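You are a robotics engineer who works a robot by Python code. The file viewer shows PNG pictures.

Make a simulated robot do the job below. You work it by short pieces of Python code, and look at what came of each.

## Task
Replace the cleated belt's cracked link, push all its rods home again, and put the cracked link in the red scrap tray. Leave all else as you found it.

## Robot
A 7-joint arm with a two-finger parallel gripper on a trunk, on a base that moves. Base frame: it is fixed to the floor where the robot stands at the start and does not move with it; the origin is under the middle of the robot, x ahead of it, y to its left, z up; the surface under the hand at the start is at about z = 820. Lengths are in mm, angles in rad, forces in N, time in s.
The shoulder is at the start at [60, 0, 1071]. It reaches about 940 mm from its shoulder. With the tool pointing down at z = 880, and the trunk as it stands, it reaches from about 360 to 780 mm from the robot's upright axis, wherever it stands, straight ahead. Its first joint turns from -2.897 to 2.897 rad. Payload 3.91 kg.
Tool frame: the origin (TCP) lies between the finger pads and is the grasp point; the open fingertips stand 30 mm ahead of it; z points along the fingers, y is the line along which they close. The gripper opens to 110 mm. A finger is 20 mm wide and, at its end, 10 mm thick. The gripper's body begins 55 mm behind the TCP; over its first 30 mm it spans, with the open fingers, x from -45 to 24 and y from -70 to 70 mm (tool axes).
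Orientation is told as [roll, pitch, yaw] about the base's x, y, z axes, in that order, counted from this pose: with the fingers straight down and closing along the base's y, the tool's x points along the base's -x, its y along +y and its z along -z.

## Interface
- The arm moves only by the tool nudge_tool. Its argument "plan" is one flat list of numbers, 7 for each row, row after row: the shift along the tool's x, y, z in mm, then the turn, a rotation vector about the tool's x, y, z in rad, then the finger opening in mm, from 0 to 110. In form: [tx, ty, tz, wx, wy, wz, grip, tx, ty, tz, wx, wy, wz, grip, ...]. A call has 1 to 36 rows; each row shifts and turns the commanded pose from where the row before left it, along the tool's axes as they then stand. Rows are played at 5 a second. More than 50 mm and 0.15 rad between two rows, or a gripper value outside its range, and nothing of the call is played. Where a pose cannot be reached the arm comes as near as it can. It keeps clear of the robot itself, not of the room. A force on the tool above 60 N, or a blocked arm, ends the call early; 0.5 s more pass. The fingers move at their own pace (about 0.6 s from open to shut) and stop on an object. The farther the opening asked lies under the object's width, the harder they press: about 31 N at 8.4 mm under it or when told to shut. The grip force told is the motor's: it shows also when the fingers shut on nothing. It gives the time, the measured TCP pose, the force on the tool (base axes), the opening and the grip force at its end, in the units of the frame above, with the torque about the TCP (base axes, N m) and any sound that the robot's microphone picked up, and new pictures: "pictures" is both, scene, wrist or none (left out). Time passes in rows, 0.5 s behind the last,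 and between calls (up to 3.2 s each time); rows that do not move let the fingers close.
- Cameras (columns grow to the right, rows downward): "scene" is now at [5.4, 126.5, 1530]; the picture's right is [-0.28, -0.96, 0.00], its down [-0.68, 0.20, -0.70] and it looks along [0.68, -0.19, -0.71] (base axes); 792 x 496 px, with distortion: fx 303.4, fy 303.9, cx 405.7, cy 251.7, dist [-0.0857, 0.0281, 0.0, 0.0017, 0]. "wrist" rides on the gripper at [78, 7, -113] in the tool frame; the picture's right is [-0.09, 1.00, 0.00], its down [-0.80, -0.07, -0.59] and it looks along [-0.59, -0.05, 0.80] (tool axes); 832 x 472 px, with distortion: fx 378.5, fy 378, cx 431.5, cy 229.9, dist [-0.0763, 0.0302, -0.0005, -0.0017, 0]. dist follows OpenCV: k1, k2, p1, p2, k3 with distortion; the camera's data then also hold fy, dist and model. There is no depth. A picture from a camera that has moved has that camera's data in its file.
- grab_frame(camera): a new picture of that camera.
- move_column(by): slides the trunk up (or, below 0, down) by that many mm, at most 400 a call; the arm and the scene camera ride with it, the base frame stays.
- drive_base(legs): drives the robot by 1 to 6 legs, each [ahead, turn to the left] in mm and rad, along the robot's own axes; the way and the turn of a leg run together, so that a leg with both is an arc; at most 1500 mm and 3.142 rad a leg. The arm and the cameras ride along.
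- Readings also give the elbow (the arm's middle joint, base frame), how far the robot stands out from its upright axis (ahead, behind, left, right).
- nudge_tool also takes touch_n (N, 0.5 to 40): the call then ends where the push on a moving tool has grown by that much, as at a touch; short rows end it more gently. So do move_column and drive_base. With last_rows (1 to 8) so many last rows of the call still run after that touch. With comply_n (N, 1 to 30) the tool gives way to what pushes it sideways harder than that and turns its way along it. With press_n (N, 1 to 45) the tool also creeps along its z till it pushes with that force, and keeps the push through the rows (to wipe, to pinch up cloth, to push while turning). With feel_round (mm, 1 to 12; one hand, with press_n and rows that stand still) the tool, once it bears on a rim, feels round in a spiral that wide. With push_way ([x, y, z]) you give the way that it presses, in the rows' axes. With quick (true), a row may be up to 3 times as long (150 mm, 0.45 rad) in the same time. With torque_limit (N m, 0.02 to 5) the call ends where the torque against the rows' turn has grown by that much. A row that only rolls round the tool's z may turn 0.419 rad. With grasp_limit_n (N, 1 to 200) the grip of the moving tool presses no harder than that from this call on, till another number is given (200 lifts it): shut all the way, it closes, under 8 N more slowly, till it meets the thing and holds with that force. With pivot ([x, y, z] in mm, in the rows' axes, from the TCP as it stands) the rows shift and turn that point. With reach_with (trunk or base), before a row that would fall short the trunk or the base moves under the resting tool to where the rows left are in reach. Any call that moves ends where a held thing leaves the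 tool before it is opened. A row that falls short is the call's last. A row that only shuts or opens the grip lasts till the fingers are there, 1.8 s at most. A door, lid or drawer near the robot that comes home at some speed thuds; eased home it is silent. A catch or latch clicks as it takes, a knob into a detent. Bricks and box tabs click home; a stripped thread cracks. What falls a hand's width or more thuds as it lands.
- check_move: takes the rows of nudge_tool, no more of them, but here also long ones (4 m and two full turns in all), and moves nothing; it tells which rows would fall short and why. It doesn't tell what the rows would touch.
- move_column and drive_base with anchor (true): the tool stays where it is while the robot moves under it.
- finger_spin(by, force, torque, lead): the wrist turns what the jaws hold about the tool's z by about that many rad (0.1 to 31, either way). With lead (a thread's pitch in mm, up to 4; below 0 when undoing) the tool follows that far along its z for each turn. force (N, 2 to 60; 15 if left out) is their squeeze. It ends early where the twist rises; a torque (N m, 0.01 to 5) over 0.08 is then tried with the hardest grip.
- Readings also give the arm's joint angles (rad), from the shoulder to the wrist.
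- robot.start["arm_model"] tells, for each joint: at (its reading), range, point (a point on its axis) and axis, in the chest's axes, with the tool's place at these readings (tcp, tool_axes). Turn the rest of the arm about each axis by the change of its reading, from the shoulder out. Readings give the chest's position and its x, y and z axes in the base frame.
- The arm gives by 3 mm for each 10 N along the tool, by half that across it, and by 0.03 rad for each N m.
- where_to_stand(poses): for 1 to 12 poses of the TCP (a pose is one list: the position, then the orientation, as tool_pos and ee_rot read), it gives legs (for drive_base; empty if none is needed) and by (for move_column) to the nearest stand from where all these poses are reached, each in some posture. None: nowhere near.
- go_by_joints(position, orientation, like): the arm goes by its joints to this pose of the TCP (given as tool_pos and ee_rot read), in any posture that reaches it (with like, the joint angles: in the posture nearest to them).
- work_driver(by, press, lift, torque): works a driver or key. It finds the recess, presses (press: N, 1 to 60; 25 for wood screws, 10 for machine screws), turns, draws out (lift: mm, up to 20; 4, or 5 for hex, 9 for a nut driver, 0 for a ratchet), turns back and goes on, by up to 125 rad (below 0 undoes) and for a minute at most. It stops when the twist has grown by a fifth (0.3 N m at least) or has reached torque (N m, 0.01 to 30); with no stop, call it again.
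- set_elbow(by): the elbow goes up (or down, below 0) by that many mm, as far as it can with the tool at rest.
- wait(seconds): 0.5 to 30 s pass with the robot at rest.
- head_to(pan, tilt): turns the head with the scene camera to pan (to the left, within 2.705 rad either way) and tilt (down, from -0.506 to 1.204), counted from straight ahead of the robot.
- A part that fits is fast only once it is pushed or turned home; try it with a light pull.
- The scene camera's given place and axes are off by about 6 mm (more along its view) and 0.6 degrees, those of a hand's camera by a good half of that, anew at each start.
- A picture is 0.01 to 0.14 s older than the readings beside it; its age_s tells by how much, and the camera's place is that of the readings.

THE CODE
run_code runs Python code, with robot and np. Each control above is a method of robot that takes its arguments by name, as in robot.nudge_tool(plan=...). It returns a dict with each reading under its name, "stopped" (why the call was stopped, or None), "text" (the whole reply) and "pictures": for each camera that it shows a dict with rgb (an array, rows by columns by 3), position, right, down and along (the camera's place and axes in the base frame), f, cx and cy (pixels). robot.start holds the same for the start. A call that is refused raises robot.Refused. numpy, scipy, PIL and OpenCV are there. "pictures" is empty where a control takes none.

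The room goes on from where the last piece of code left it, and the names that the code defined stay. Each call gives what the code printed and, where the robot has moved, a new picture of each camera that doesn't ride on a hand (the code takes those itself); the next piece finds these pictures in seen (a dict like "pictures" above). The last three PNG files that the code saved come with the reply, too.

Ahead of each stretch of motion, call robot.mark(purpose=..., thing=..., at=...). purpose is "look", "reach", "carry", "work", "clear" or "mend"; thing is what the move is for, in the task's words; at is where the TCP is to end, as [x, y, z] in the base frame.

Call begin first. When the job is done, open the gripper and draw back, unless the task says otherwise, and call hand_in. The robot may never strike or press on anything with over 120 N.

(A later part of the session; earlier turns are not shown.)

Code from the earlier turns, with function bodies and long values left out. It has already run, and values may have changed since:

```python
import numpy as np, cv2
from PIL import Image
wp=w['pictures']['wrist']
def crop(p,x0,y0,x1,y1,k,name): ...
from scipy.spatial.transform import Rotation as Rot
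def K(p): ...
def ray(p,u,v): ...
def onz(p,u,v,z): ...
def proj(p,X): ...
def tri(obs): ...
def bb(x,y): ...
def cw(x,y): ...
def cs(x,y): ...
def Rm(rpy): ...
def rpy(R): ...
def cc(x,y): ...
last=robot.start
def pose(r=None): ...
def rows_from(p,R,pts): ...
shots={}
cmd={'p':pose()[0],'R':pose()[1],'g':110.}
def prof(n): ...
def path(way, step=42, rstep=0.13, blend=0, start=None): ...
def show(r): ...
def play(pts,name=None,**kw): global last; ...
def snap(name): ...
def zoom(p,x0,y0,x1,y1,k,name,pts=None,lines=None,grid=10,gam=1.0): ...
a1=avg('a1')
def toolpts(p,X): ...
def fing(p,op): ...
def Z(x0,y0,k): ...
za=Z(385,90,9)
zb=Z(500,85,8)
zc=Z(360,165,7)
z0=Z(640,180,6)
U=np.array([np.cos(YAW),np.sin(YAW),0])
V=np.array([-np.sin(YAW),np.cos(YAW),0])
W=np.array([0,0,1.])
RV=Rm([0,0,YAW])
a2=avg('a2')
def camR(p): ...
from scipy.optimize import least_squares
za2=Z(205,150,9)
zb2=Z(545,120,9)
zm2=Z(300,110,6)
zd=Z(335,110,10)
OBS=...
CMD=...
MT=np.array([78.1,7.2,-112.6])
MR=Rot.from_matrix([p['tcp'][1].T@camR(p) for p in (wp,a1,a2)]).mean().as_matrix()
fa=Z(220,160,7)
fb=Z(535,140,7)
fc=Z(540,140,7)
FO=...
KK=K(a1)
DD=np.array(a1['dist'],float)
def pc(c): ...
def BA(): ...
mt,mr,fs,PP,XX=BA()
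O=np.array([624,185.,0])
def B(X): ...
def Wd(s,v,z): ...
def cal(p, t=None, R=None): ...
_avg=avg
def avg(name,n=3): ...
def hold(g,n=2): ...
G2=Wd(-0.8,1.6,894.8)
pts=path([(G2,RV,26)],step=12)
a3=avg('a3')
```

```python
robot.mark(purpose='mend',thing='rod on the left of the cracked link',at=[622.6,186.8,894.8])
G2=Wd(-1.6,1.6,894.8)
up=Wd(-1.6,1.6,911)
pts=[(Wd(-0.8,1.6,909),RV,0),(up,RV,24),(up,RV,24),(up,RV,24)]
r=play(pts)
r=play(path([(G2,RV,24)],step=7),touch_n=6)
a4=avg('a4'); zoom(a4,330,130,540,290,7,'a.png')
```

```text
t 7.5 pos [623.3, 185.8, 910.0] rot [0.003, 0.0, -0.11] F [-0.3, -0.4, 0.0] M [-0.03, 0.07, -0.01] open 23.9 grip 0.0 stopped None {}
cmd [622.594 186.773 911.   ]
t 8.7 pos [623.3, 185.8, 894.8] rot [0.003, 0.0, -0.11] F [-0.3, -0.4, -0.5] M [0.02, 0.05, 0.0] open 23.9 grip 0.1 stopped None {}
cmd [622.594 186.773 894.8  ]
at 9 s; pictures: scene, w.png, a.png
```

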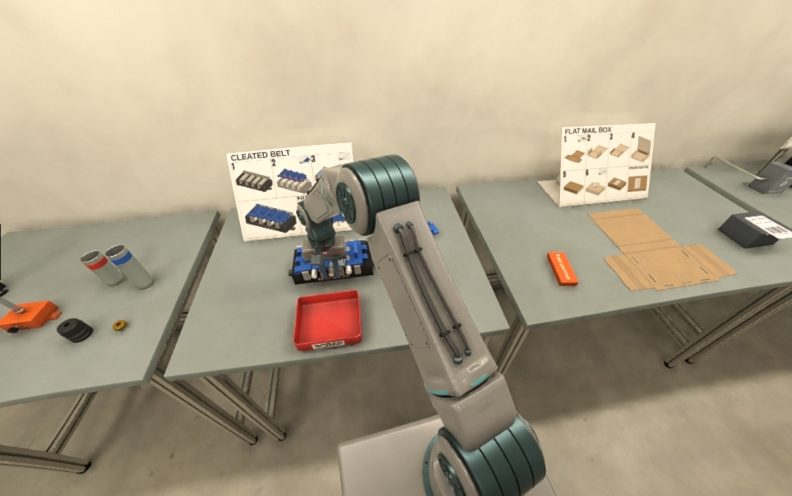

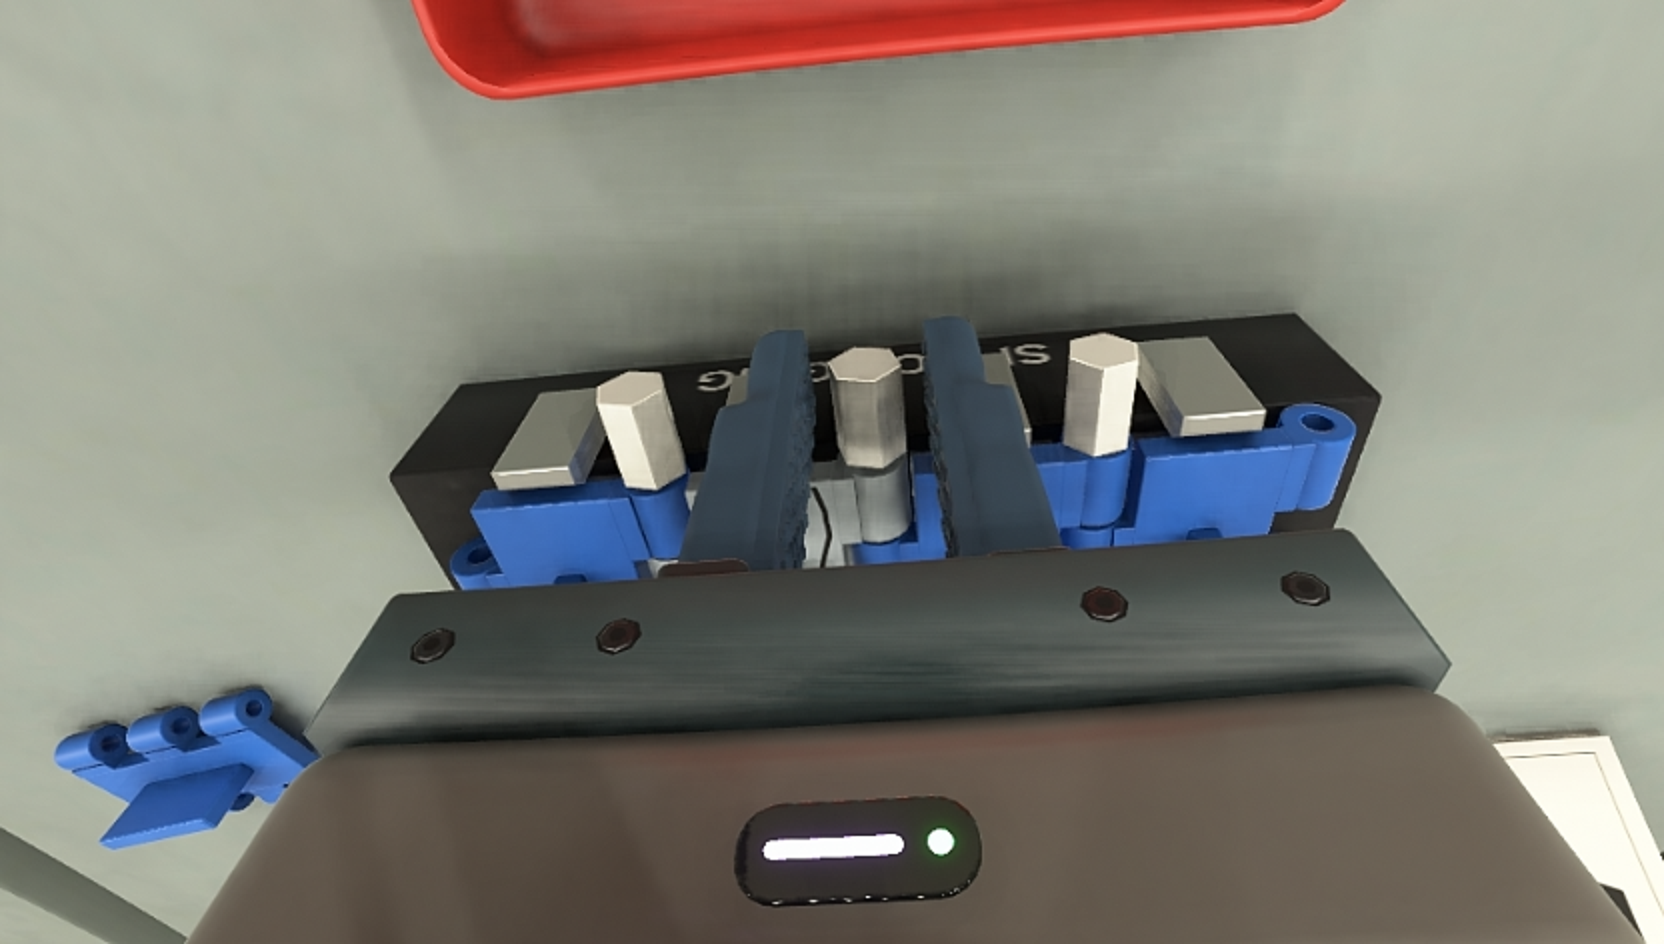

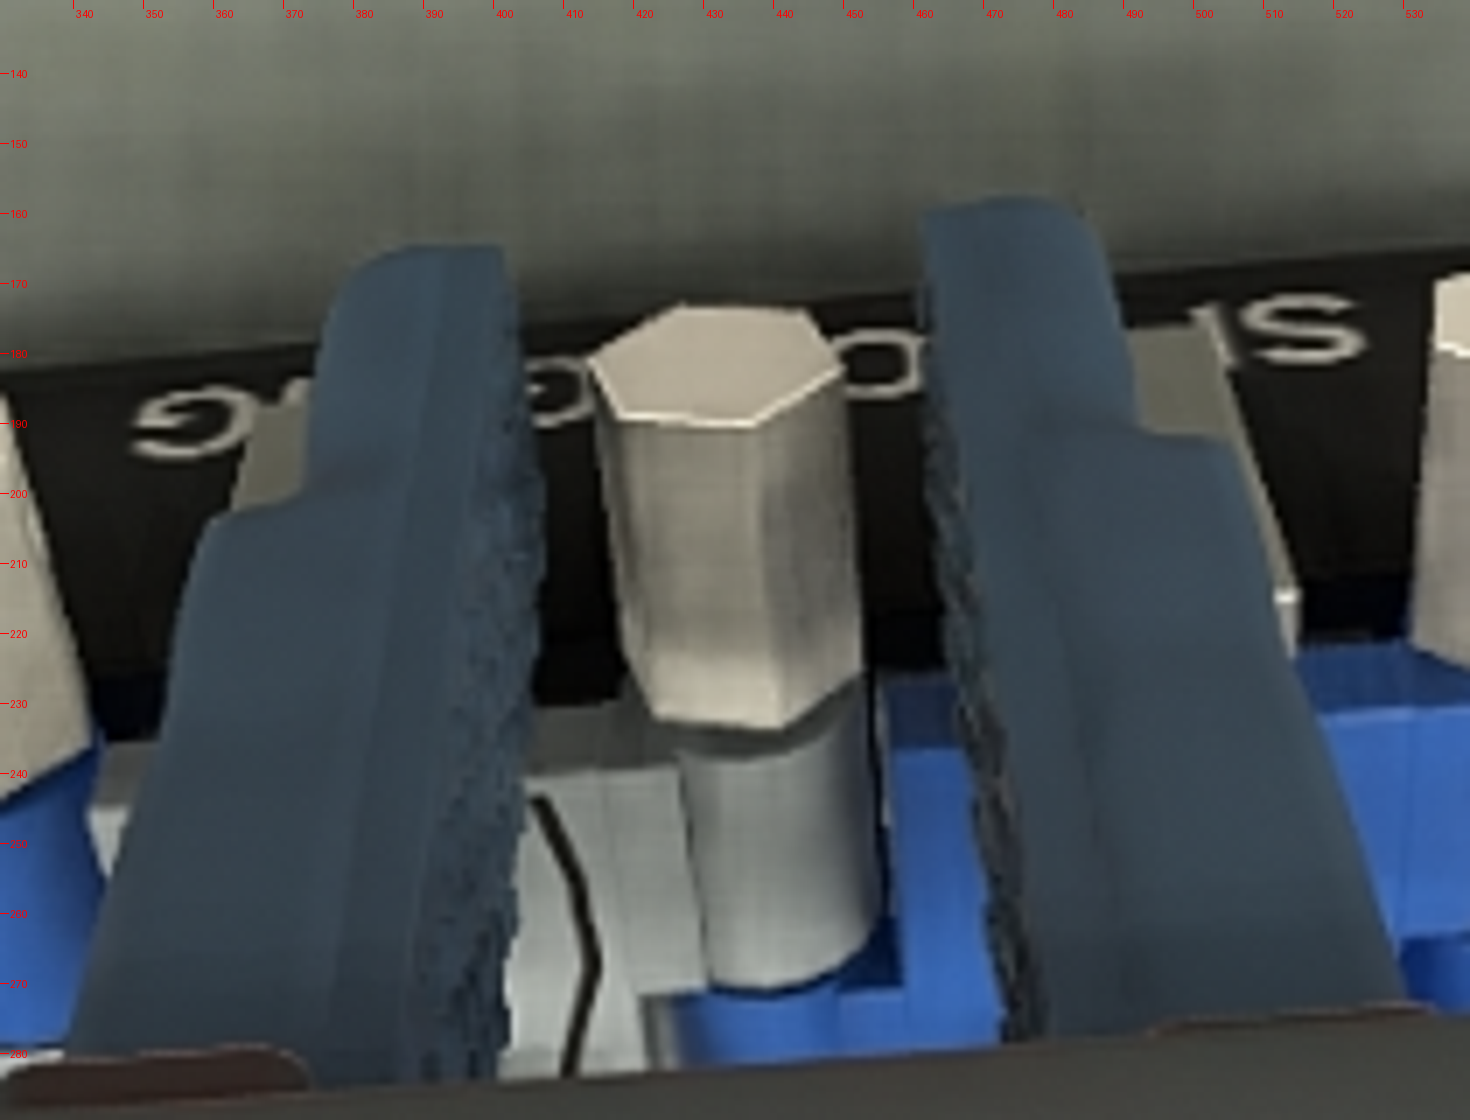

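```python
robot.mark(purpose='work',thing='rod on the left of the cracked link',at=list(Wd(-40,1.6,894.8)))
r=play(hold(0,3))
if 10<r['opening']<17 and np.linalg.norm(r['contact_force'])<8:
    r=play(path([(Wd(-42,1.6,894.8),RV,0)],step=8))
a5=avg('a5'); zoom(a5,330,130,540,290,7,'a.png'); print(r['text'])
```

```text
t 9.7 pos [623.4, 186.0, 894.7] rot [0.004, -0.002, -0.109] F [0.2, -0.5, -0.1] M [0.0, -0.02, 0.05] open 14.9 grip 30.1 stopped None {}
cmd [622.594 186.773 894.8  ]
t 11.5 pos [582.5, 190.5, 893.2] rot [0.004, -0.003, -0.112] F [0.6, 0.1, 1.5] M [0.0, -0.07, 0.0] open 14.9 grip 31.2 stopped None {}
cmd [582.461 191.409 894.8  ]
t: 11.5
tool_pos: [582.5, 190.5, 893.2]
ee_rot: [0.004, -0.003, -0.112]
contact_force: [0.6, 0.1, 1.5]
moment: [0.0, -0.07, 0.0]
opening: 14.9
finger_force: 31.2
joint angles: [-0.246, 0.752, 0.147, 1.627, -0.141, 0.77, 0.565]
elbow: [336.2, 75.6, 1323.9]
joints allow a turn about the tool's z of: [3.316, -4.189]
trunk travel left (down, up): [-516.0, 94.0]
robot x, y, heading: [-3.2, 2.1, -0.002]
stands out: [641.0, 250.0, 258.0, 258.0]
chest position: [0.1, -0.2, 1070.4]
chest axes: [[1.0, 0.0, 0.0], [0.0, 1.0, -0.0001], [0.0, 0.0001, 1.0]]
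head pan, tilt: [-0.281, 0.791]
at 12 s; pictures: scene, w.png, a.png
```

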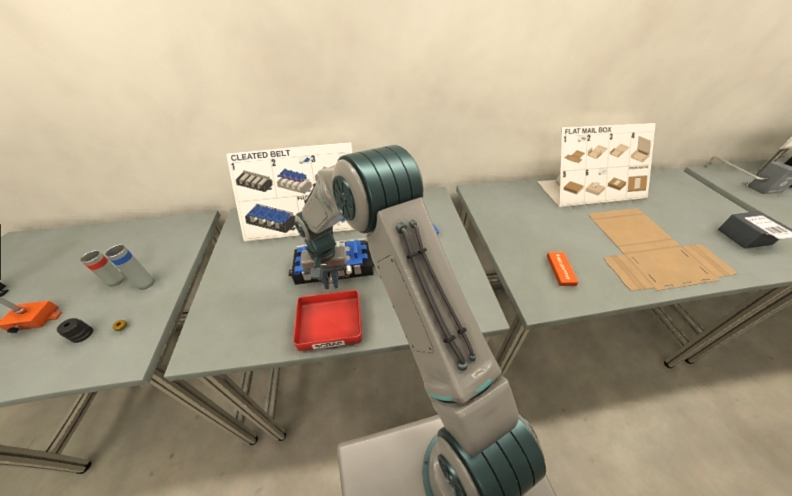

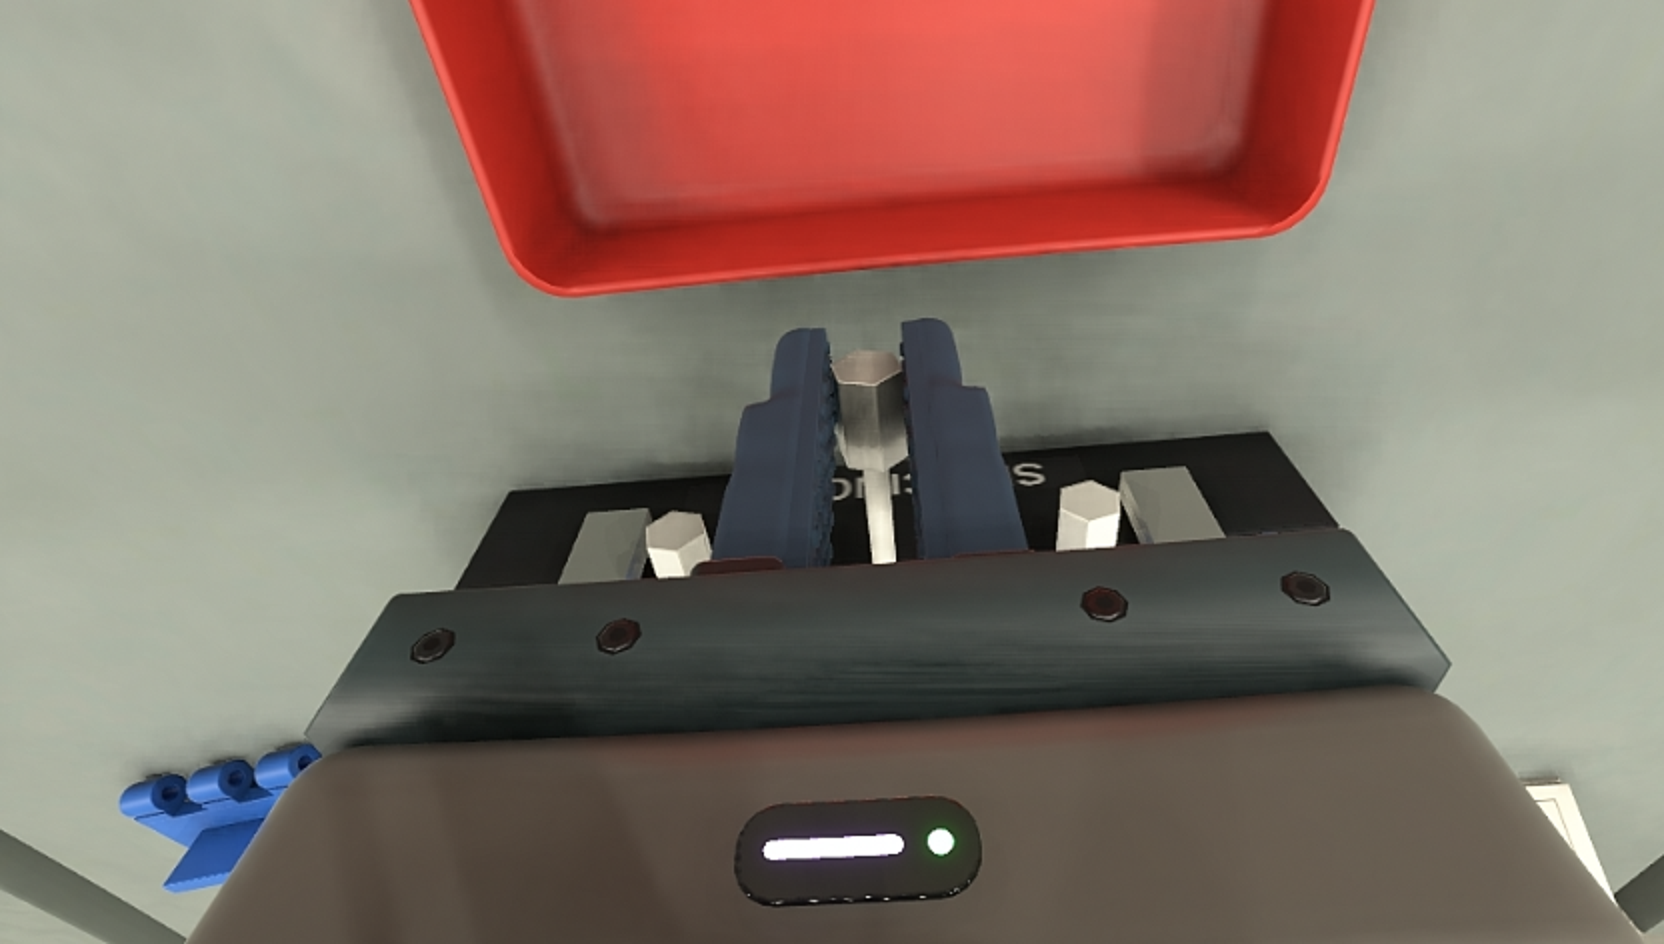

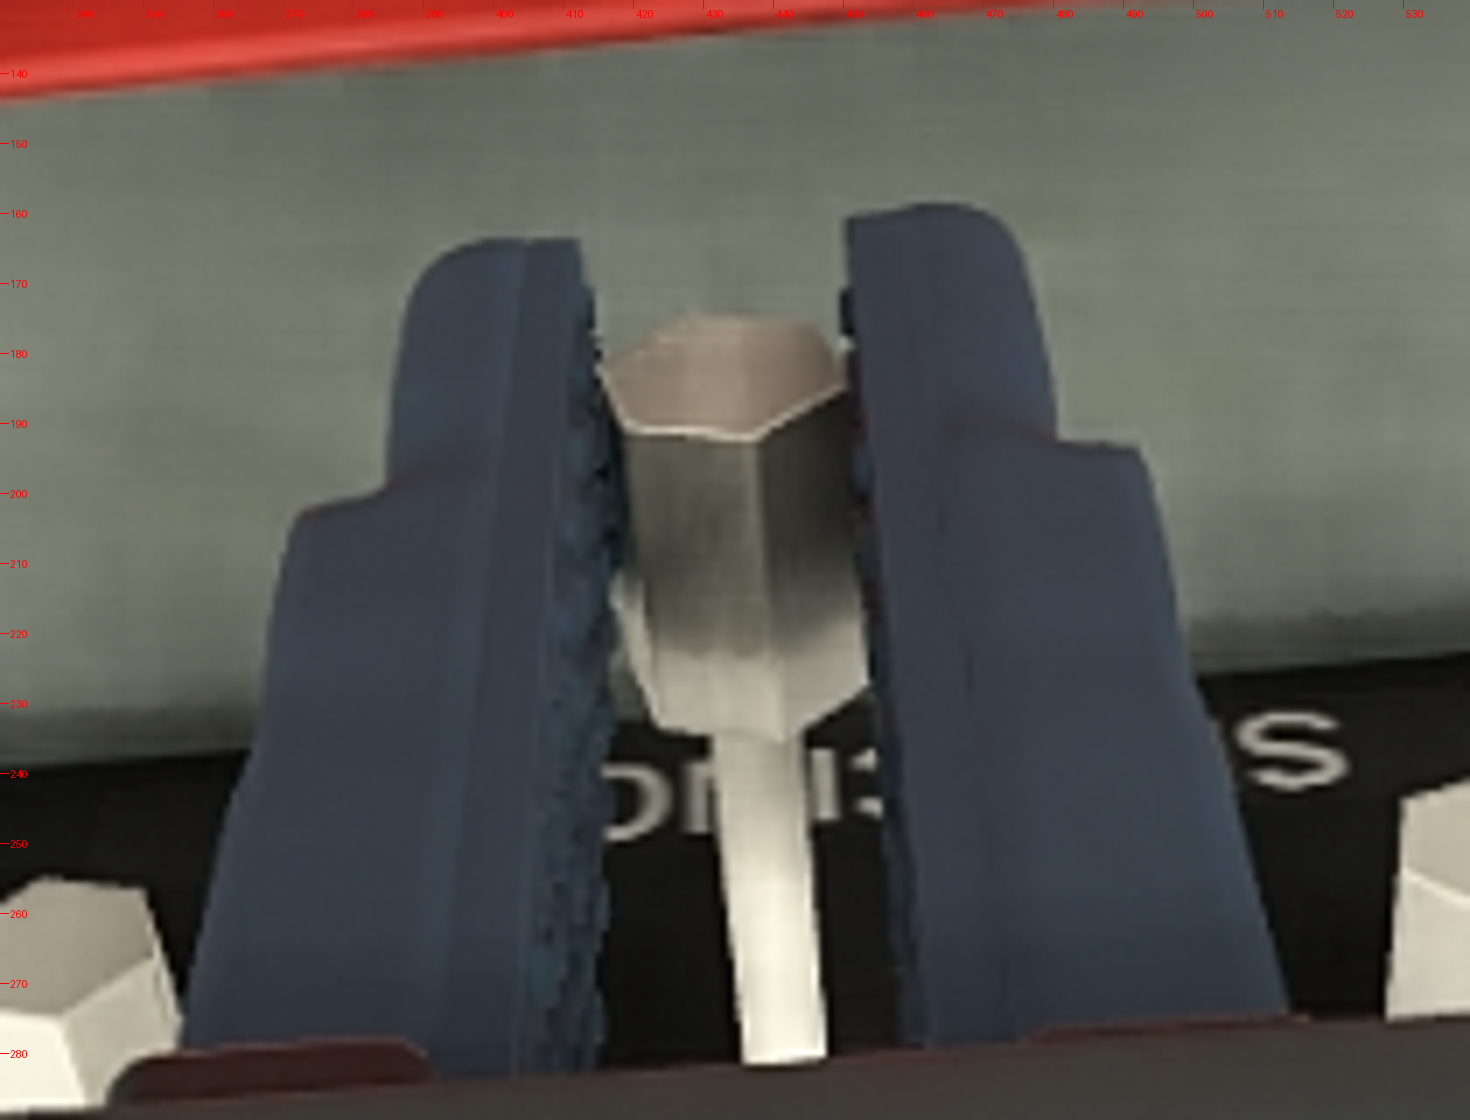

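```python
a1['cmd']=CMD['a1']; a2['cmd']=CMD['a2']; wp['cmd']=CMD['s0']
c1,c2,c4,c5,c0=[cal(p) for p in (a1,a2,a4,a5,wp)]
def rededge(p,u):
    a=p['rgb'].astype(float); m=(a[:,u,0]-a[:,u,1])>60; idx=np.where(m[:160])[0]; return idx.max()+.5
for z in (835,845,850,855,860,865):
    print(z,[B(onz(c,u,rededge(c,u),z))[:2].round(1) for c,u in((c1,440),(c2,310),(c4,300),(c5,330))],B(onz(c0,760,163,z))[:2].round(1))
for q in ((257,130),(285,147),(640,117),(662,95)): print(B(onz(c5,*q,852)))
```

```text
835 [array([-58.2, -48.3]), array([-58.3, -52.5]), array([-57.4, -50.7]), array([-51.9, -48.9])] [-51.  -15.1]
845 [array([-59.2, -48.4]), array([-59.3, -49.6]), array([-58.9, -47.4]), array([-56.1, -45.8])] [-55.7 -25.3]
850 [array([-59.7, -48.5]), array([-59.8, -48.1]), array([-59.6, -45.8]), array([-58.1, -44.2])] [-58.1 -30.4]
855 [array([-60.2, -48.6]), array([-60.3, -46.7]), array([-60.3, -44.2]), array([-60.2, -42.6])] [-60.4 -35.6]
860 [array([-60.8, -48.7]), array([-60.8, -45.2]), array([-61.1, -42.5]), array([-62.3, -41. ])] [-62.8 -40.7]
865 [array([-61.3, -48.8]), array([-61.3, -43.8]), array([-61.8, -40.9]), array([-64.4, -39.5])] [-65.1 -45.8]
[-68.479 -73.999 852.   ]
[-59.375 -64.158 852.   ]
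[-59.613  93.135 852.   ]
[-68.719 100.547 852.   ]
at 12 s; pictures: none, as the robot has not moved
```

```python
robot.mark(purpose='work',thing='rod on the left of the cracked link',at=list(Wd(-128,1.6,895.5)))
r=play(path([(Wd(-128,1.6,895.7),RV,0)],step=14))
a6=avg('a6')
s=robot.grab_frame(camera='scene')['pictures']['scene']; shots['sc6']=s
zoom(s,280,225,390,325,10,'a.png')
```

```text
t 13.7 pos [497.9, 199.9, 896.0] rot [0.004, -0.001, -0.112] F [-0.4, -0.1, -0.3] M [-0.03, 0.01, 0.03] open 14.8 grip 30.9 stopped None {}
cmd [497.029 201.277 895.7  ]
at 14 s; pictures: scene, w.png, a.png
```

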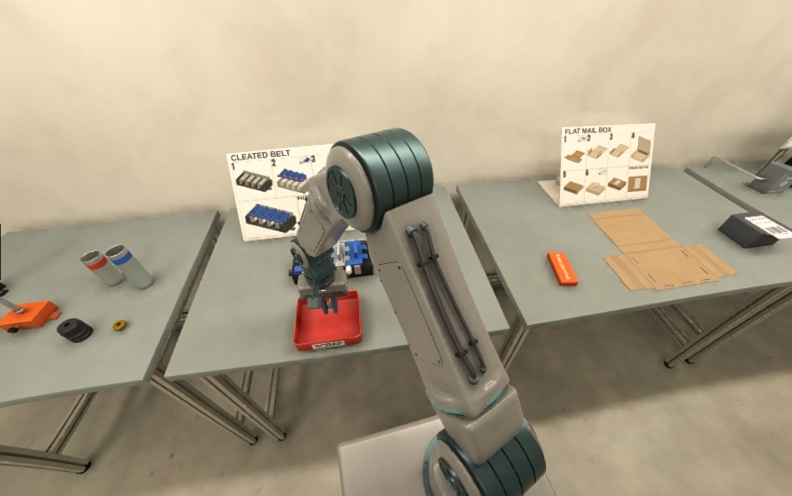

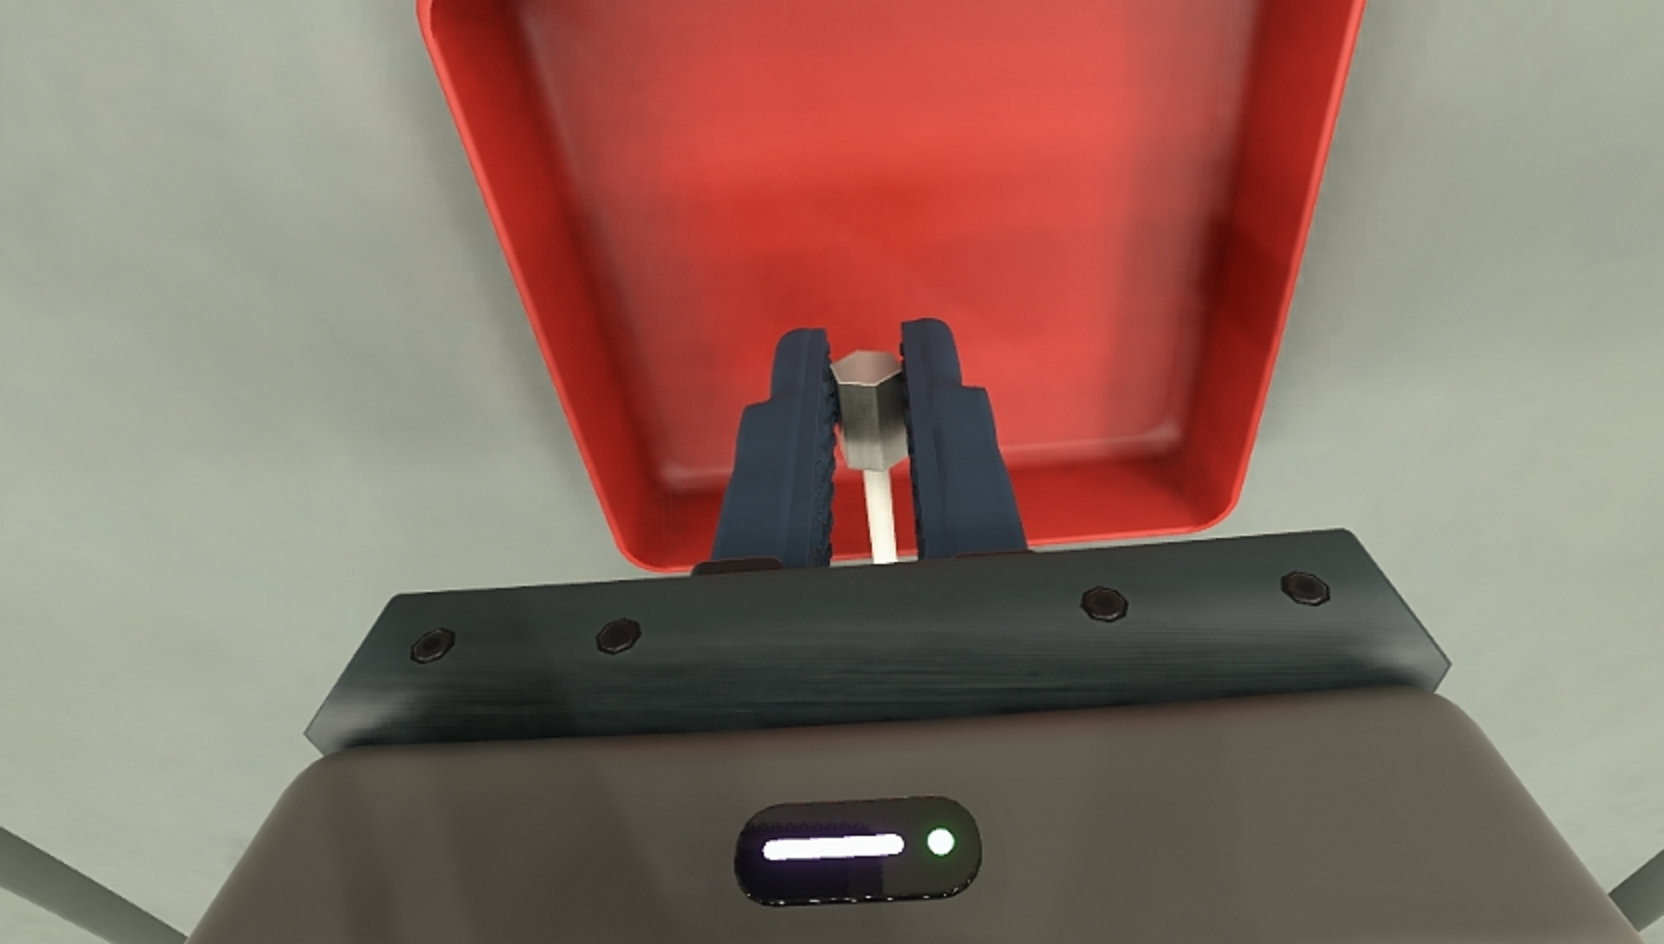

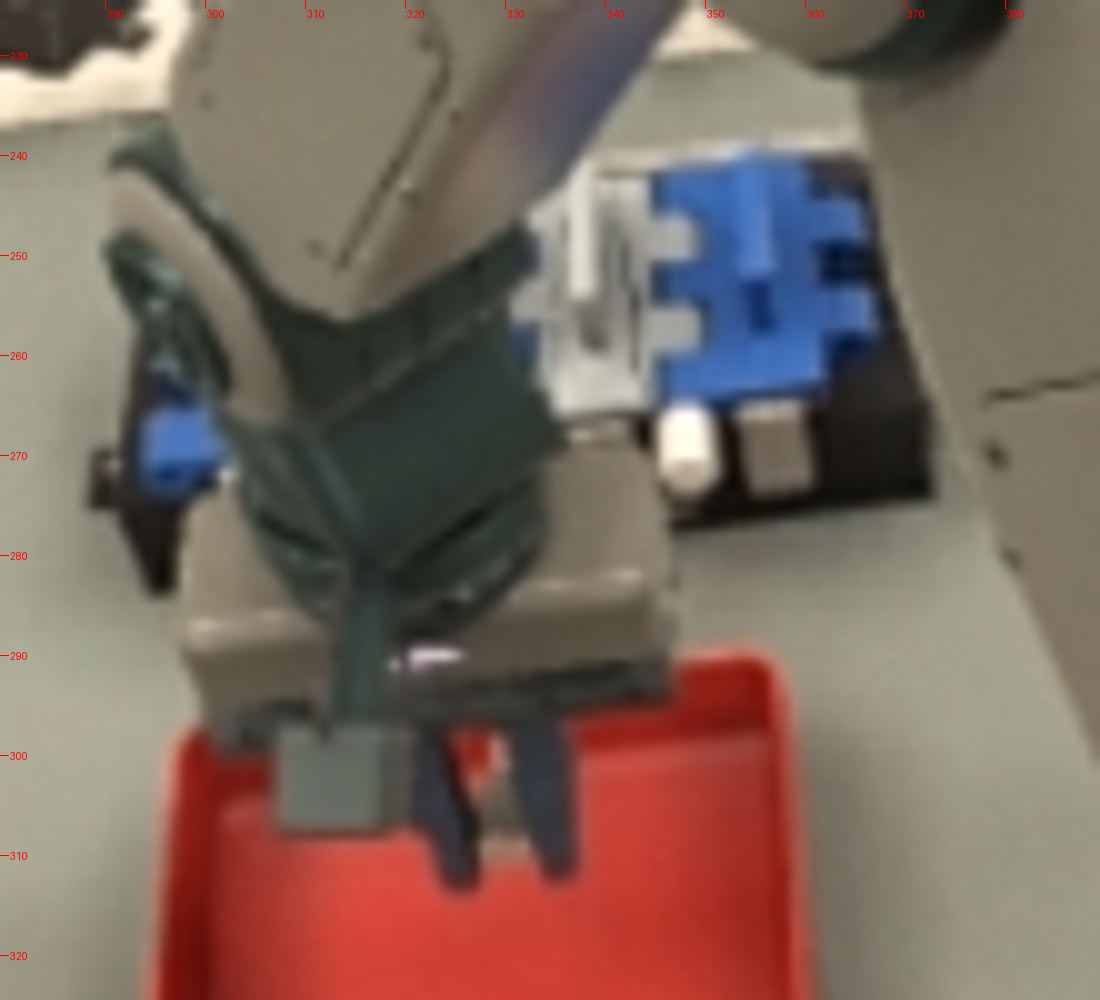

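```python
PK=Wd(-135,-135,850)
robot.mark(purpose='carry',thing='rod on the left of the cracked link',at=list(PK))
r=play(path([(Wd(-135,-10,918),RV,0),(Wd(-135,-135,912),RV,0),(Wd(-135,-135,858),RV,0)],step=32,blend=30))
r=play(path([(Wd(-135,-135,848),RV,0)],step=2.5),touch_n=2.5)
a7=avg('a7')
```

```text
t 15.9 pos [475.2, 64.1, 856.9] rot [-0.002, 0.0, -0.112] F [-0.6, 0.2, -0.8] M [0.01, -0.01, -0.04] open 14.8 grip 31.2 stopped None {}
cmd [474.401  66.383 858.   ]
t: 17.5
tool_pos: [476.9, 65.7, 850.7]
ee_rot: [-0.002, 0.0, -0.112]
contact_force: [-0.8, -0.3, 0.6]
moment: [-0.01, -0.01, 0.0]
opening: 14.8
finger_force: 31.0
joint angles: [-0.061, 0.609, 0.113, 2.128, -0.168, 0.41, 0.419]
elbow: [309.8, 16.7, 1360.8]
joints allow a turn about the tool's z of: [3.665, -4.363]
trunk travel left (down, up): [-516.0, 94.0]
robot x, y, heading: [-3.2, 2.1, -0.002]
stands out: [531.0, 250.0, 258.0, 258.0]
chest position: [0.1, -0.2, 1070.6]
chest axes: [[1.0, 0.0, 0.0], [0.0, 1.0, -0.0001], [0.0, 0.0001, 1.0]]
head pan, tilt: [-0.281, 0.791]
stopped in row 6: the force on the tool changed by as much as was asked; the commanded pose now lies on the row's line, as far along as the tool got
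t 17.5 pos [476.9, 65.7, 850.7] rot [-0.002, 0.0, -0.112] F [-0.8, -0.3, 0.6] M [-0.01, -0.01, 0.0] open 14.8 grip 31.0 stopped stopped in row 6: the force on the tool changed by as much as was asked; the commanded pose now lies on the row's line, as far along as the tool got {}
cmd [476.9  65.7 850.7]
at 18 s; pictures: scene, w.png
```

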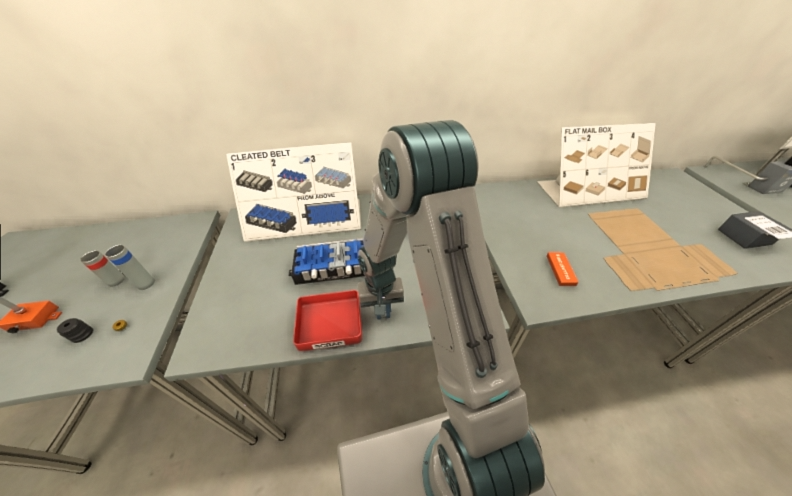

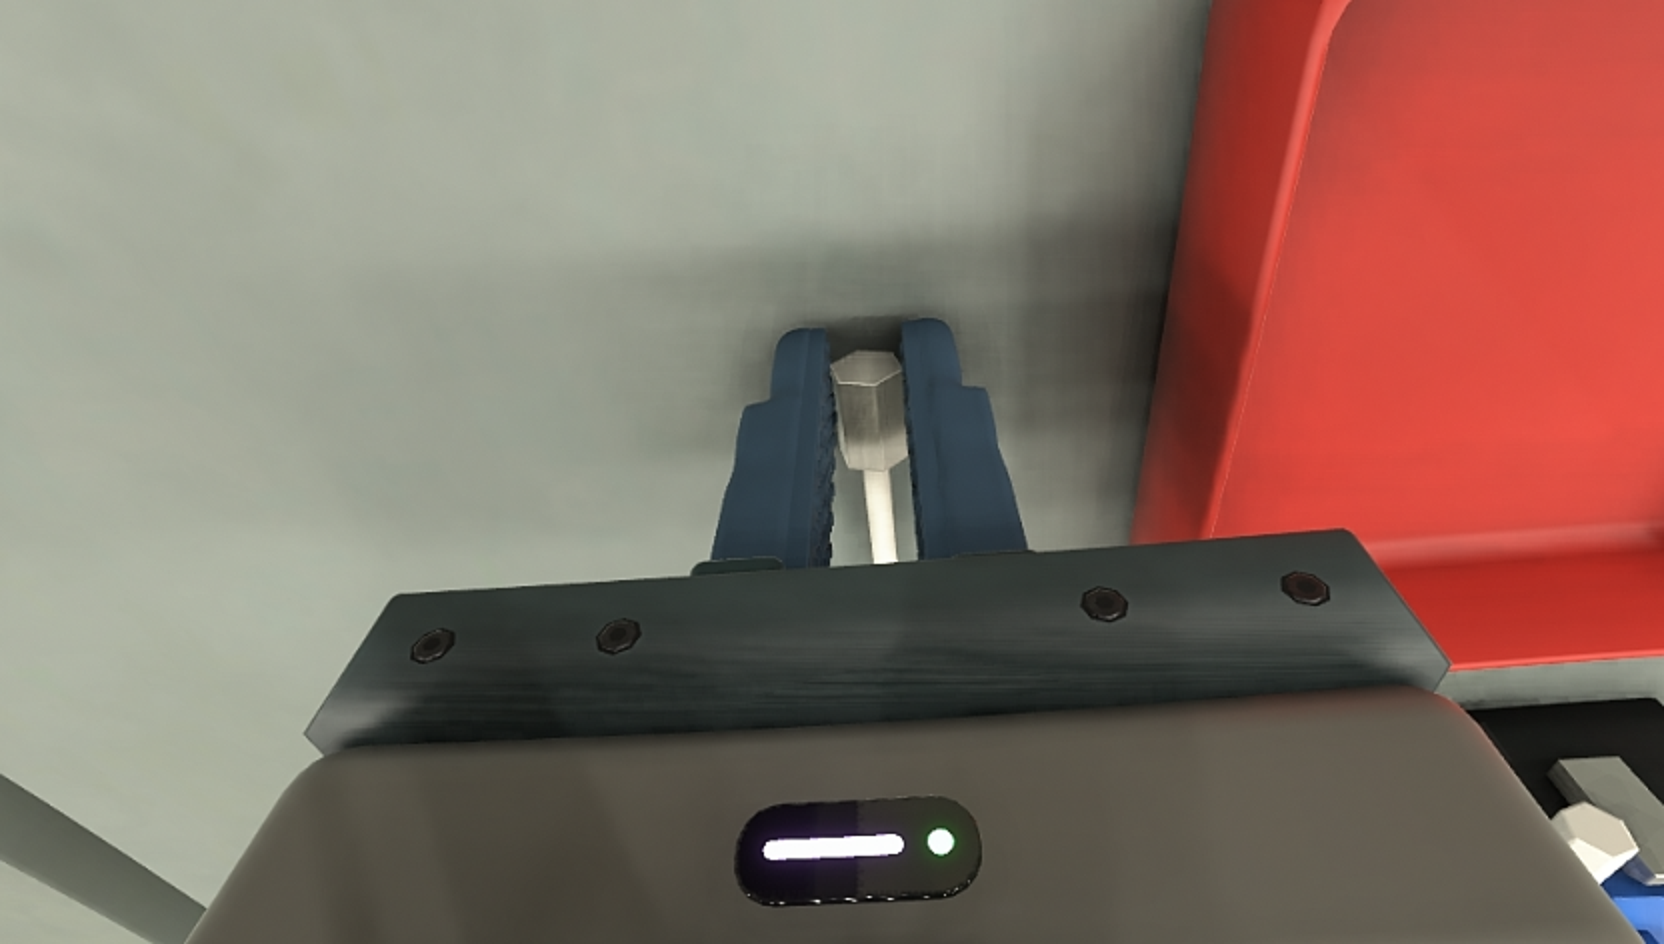

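```python
cmd['p'],cmd['R']=Wd(-135,-135,850.3),RV
def play(pts,name=None,**kw):
    global last
    p0=cmd['p'].copy()
    r=robot.nudge_tool(plan=rows_from(cmd['p'],cmd['R'],pts),**kw); last=r
    if r['stopped']:
        print(r['text']); m,Rr=pose(r); best=None
        P=[p0]+[np.array(q[0],float) for q in pts]
        for i in range(len(pts)):
            d=P[i+1]-P[i]; f=np.clip((m-P[i])@d/max(d@d,1e-9),0,1); q=P[i]+f*d
            if best is None or np.linalg.norm(q-m)<best[0]: best=(np.linalg.norm(q-m),q,pts[i][1])
        cmd['p'],cmd['R']=best[1],best[2]
    elif any(k in kw for k in('comply_n','press_n')):
        cmd['p'],cmd['R']=pose(r); print(r['text'])
    else:
        cmd['p'],cmd['R']=np.array(pts[-1][0],float),pts[-1][1]
        extra=[l for l in r['text'].split('\n') if any(k in l for k in('sound','heard','click','thud','short'))]
        if extra: print(extra)
    cmd['g']=float(pts[-1][2])
    show(r); print('cmd',B(cmd['p']).round(1),'read',B(r['tool_pos']).round(1))
    return r
robot.mark(purpose='clear',thing='rod on the left of the cracked link',at=list(Wd(-108,-115,928)))
r=play(hold(28,2)+path([(Wd(-135,-135,890),RV,28),(Wd(-108,-115,928),RV,28)],step=25,blend=20,start=(cmd['p'],RV,28)))
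a8=avg('a8'); zoom(a8,330,70,450,290,6,'a.png')
```

```text
t 19.8 pos [504.8, 81.5, 927.5] rot [-0.002, 0.0, -0.112] F [0.4, -0.4, 0.1] M [0.0, 0.01, 0.0] open 28.7 grip 0.1 stopped None {}
cmd [-108. -115.  928.] read [-106.5 -116.5  927.5]
at 20 s; pictures: scene, w.png, a.png
```

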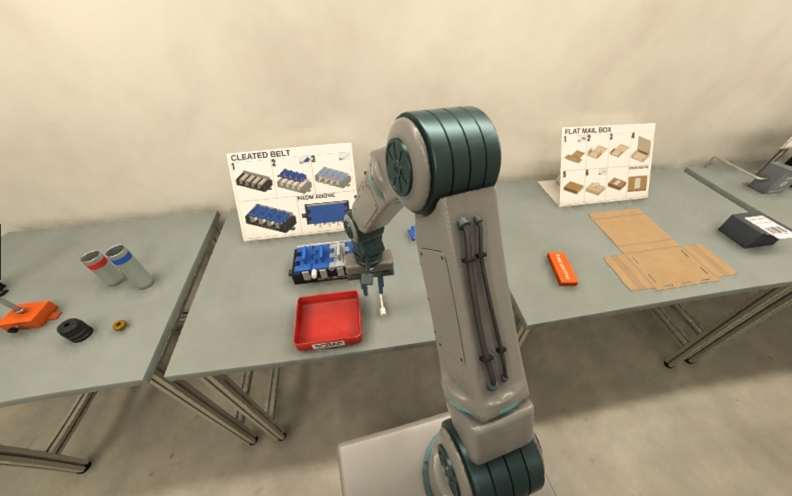

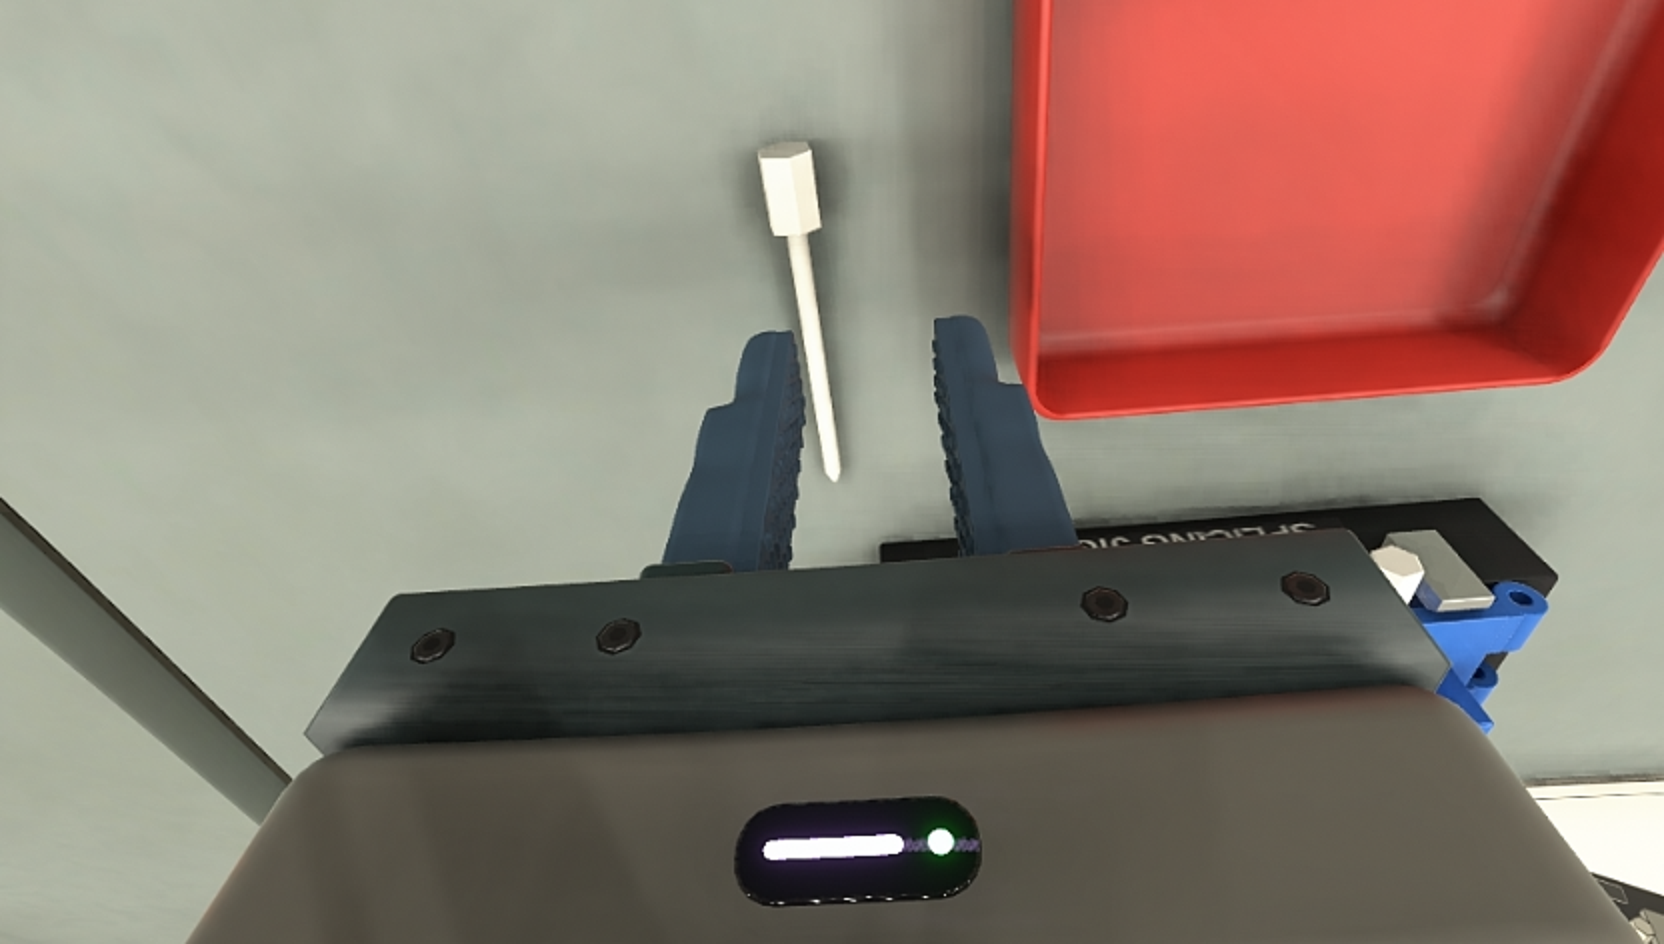

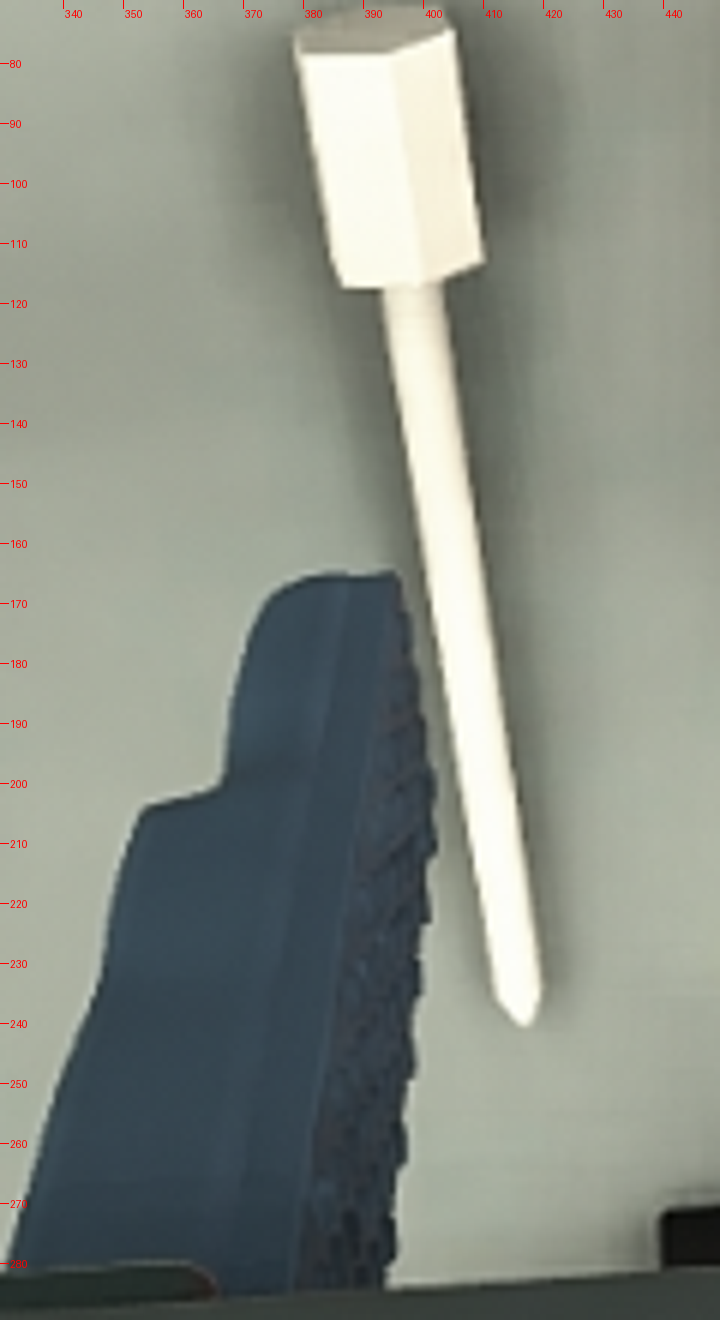

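```python
c8=cal(a8); z8=Z(330,70,6)
for n,q,z in [('end',(375,30),827.3),('end top L',(302,53),833.8),('end top R',(390,52),833.8),('shoulder top L',(345,288),833),('shoulder top R',(423,285),833),('side R0',(455,32),827.3),('side R1',(485,262),826.5),('cone L',(494,992),823),('cone R',(543,990),823),('tip',(524,1025),823)]:
    print(n,B(onz(c8,*z8(*q),z)).round(1))
c1=cal(a1,*PP['a1'])
for n,q in [('l3 near',za(694,513)),('l4 k1 end',za(490,762)),('l3 k2 start',za(690,764)),('l3 k2 end',zc(700,226)),('l4 k3 start',zc(600,248)),('l4 k3 end',zc(600,392)),('l3 k4 start',zc(715,393)),('l3 k4 end',zc(715,526)),('l4 k5 start',zc(605,545)),('far',zc(747,659)),('l3 k1 end',za(1160,710)),('l2 k2 start',za(1330,712)),('l2 k2 end',za(1320,919)),('l3 k3 start',za(1150,946))]:
    print(n,B(onz(c1,*q,878.2)).round(1))
for n,q in [('cleat3 nR',zc(882,202)),('nL',zc(961,197)),('fR',zc(888,652)),('fL',zc(957,649))]:
    print(n,[B(onz(c1,*q,z)).round(1) for z in (904,906)])
print(B(onz(c1,*zc(857,76),878.2)),B(onz(c1,*zc(925,71),878.2)))
print(B(tri([(cal(wp,*PP['s0']),*z0(697,435)),(c1,*zc(961,197))])[0]))
print('rail',B(onz(c1,*zc(182,706),877)),B(onz(c1,*zc(180,750),877)),B(onz(c1,*zc(1510,617),877)))
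zoom(a8,400,220,435,250,24,'a.png')
```

```text
end [-136.9 -135.5  827.3]
end top L [-137.1 -141.6  833.8]
end top R [-136.5 -133.7  833.8]
shoulder top L [-114.9 -141.2  833. ]
shoulder top R [-114.5 -133.8  833. ]
side R0 [-136.1 -128.3  827.3]
side R1 [-114.  -128.2  826.5]
cone L [ -22.3 -138.2  823. ]
cone R [ -22.1 -132.3  823. ]
tip [ -16.9 -135.2  823. ]
l3 near [ 19.8 -40.7 878.2]
l4 k1 end [ 39.5 -57.5 878.2]
l3 k2 start [ 41.  -41.9 878.2]
l3 k2 end [ 59.4 -43.8 878.2]
l4 k3 start [ 61.2 -54.5 878.2]
l4 k3 end [ 79.7 -55.7 878.2]
l3 k4 start [ 81.  -43.1 878.2]
l3 k4 end [ 99.5 -43.8 878.2]
l4 k5 start [101.1 -56.5 878.2]
far [119.9 -40.8 878.2]
l3 k1 end [ 39.4  -5.1 878.2]
l2 k2 start [ 40.6   8.2 878.2]
l2 k2 end [ 59.5   8.7 878.2]
l3 k3 start [ 60.9  -5.1 878.2]
cleat3 nR [array([ 42.3, -27.9, 904. ]), array([ 41. , -28.1, 906. ])]
nL [array([ 42.3, -20.5, 904. ]), array([ 41.1, -20.8, 906. ])]
fR [array([ 97.7, -27.3, 904. ]), array([ 95.9, -27.5, 906. ])]
fL [array([ 97.9, -20. , 904. ]), array([ 96.2, -20.3, 906. ])]
[ 43.02  -27.254 878.2  ] [ 43.032 -20.379 878.2  ]
[ 41.607 -20.588 904.629]
rail [ 122.249 -108.731  877.   ] [ 129.361 -110.119  877.   ] [122.922  50.388 877.   ]
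at 20 s; pictures: a.png
```

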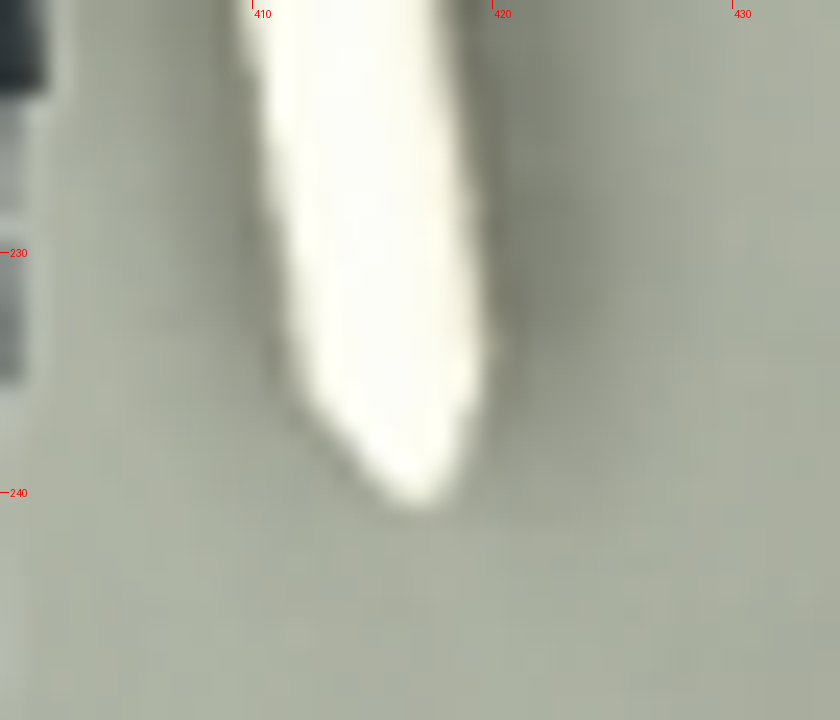

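```python
robot.mark(purpose='reach',thing='rod on the right of the cracked link',at=list(Wd(-1.8,-49.4,894.8)))
r=play(path([(Wd(-14,-52,930),RV,26),(Wd(-2,-49.4,913),RV,26)],step=32,blend=25))
a9=avg('a9'); zoom(a9,330,130,620,290,5,'a.png')
```

```text
t 21.8 pos [617.3, 135.0, 911.6] rot [0.002, -0.004, -0.112] F [-0.2, 0.5, 0.3] M [0.0, -0.02, 0.02] open 26.1 grip 0.0 stopped None {}
cmd [ -2.  -49.4 913. ] read [ -0.9 -50.4 911.6]
at 22 s; pictures: scene, w.png, a.png
```

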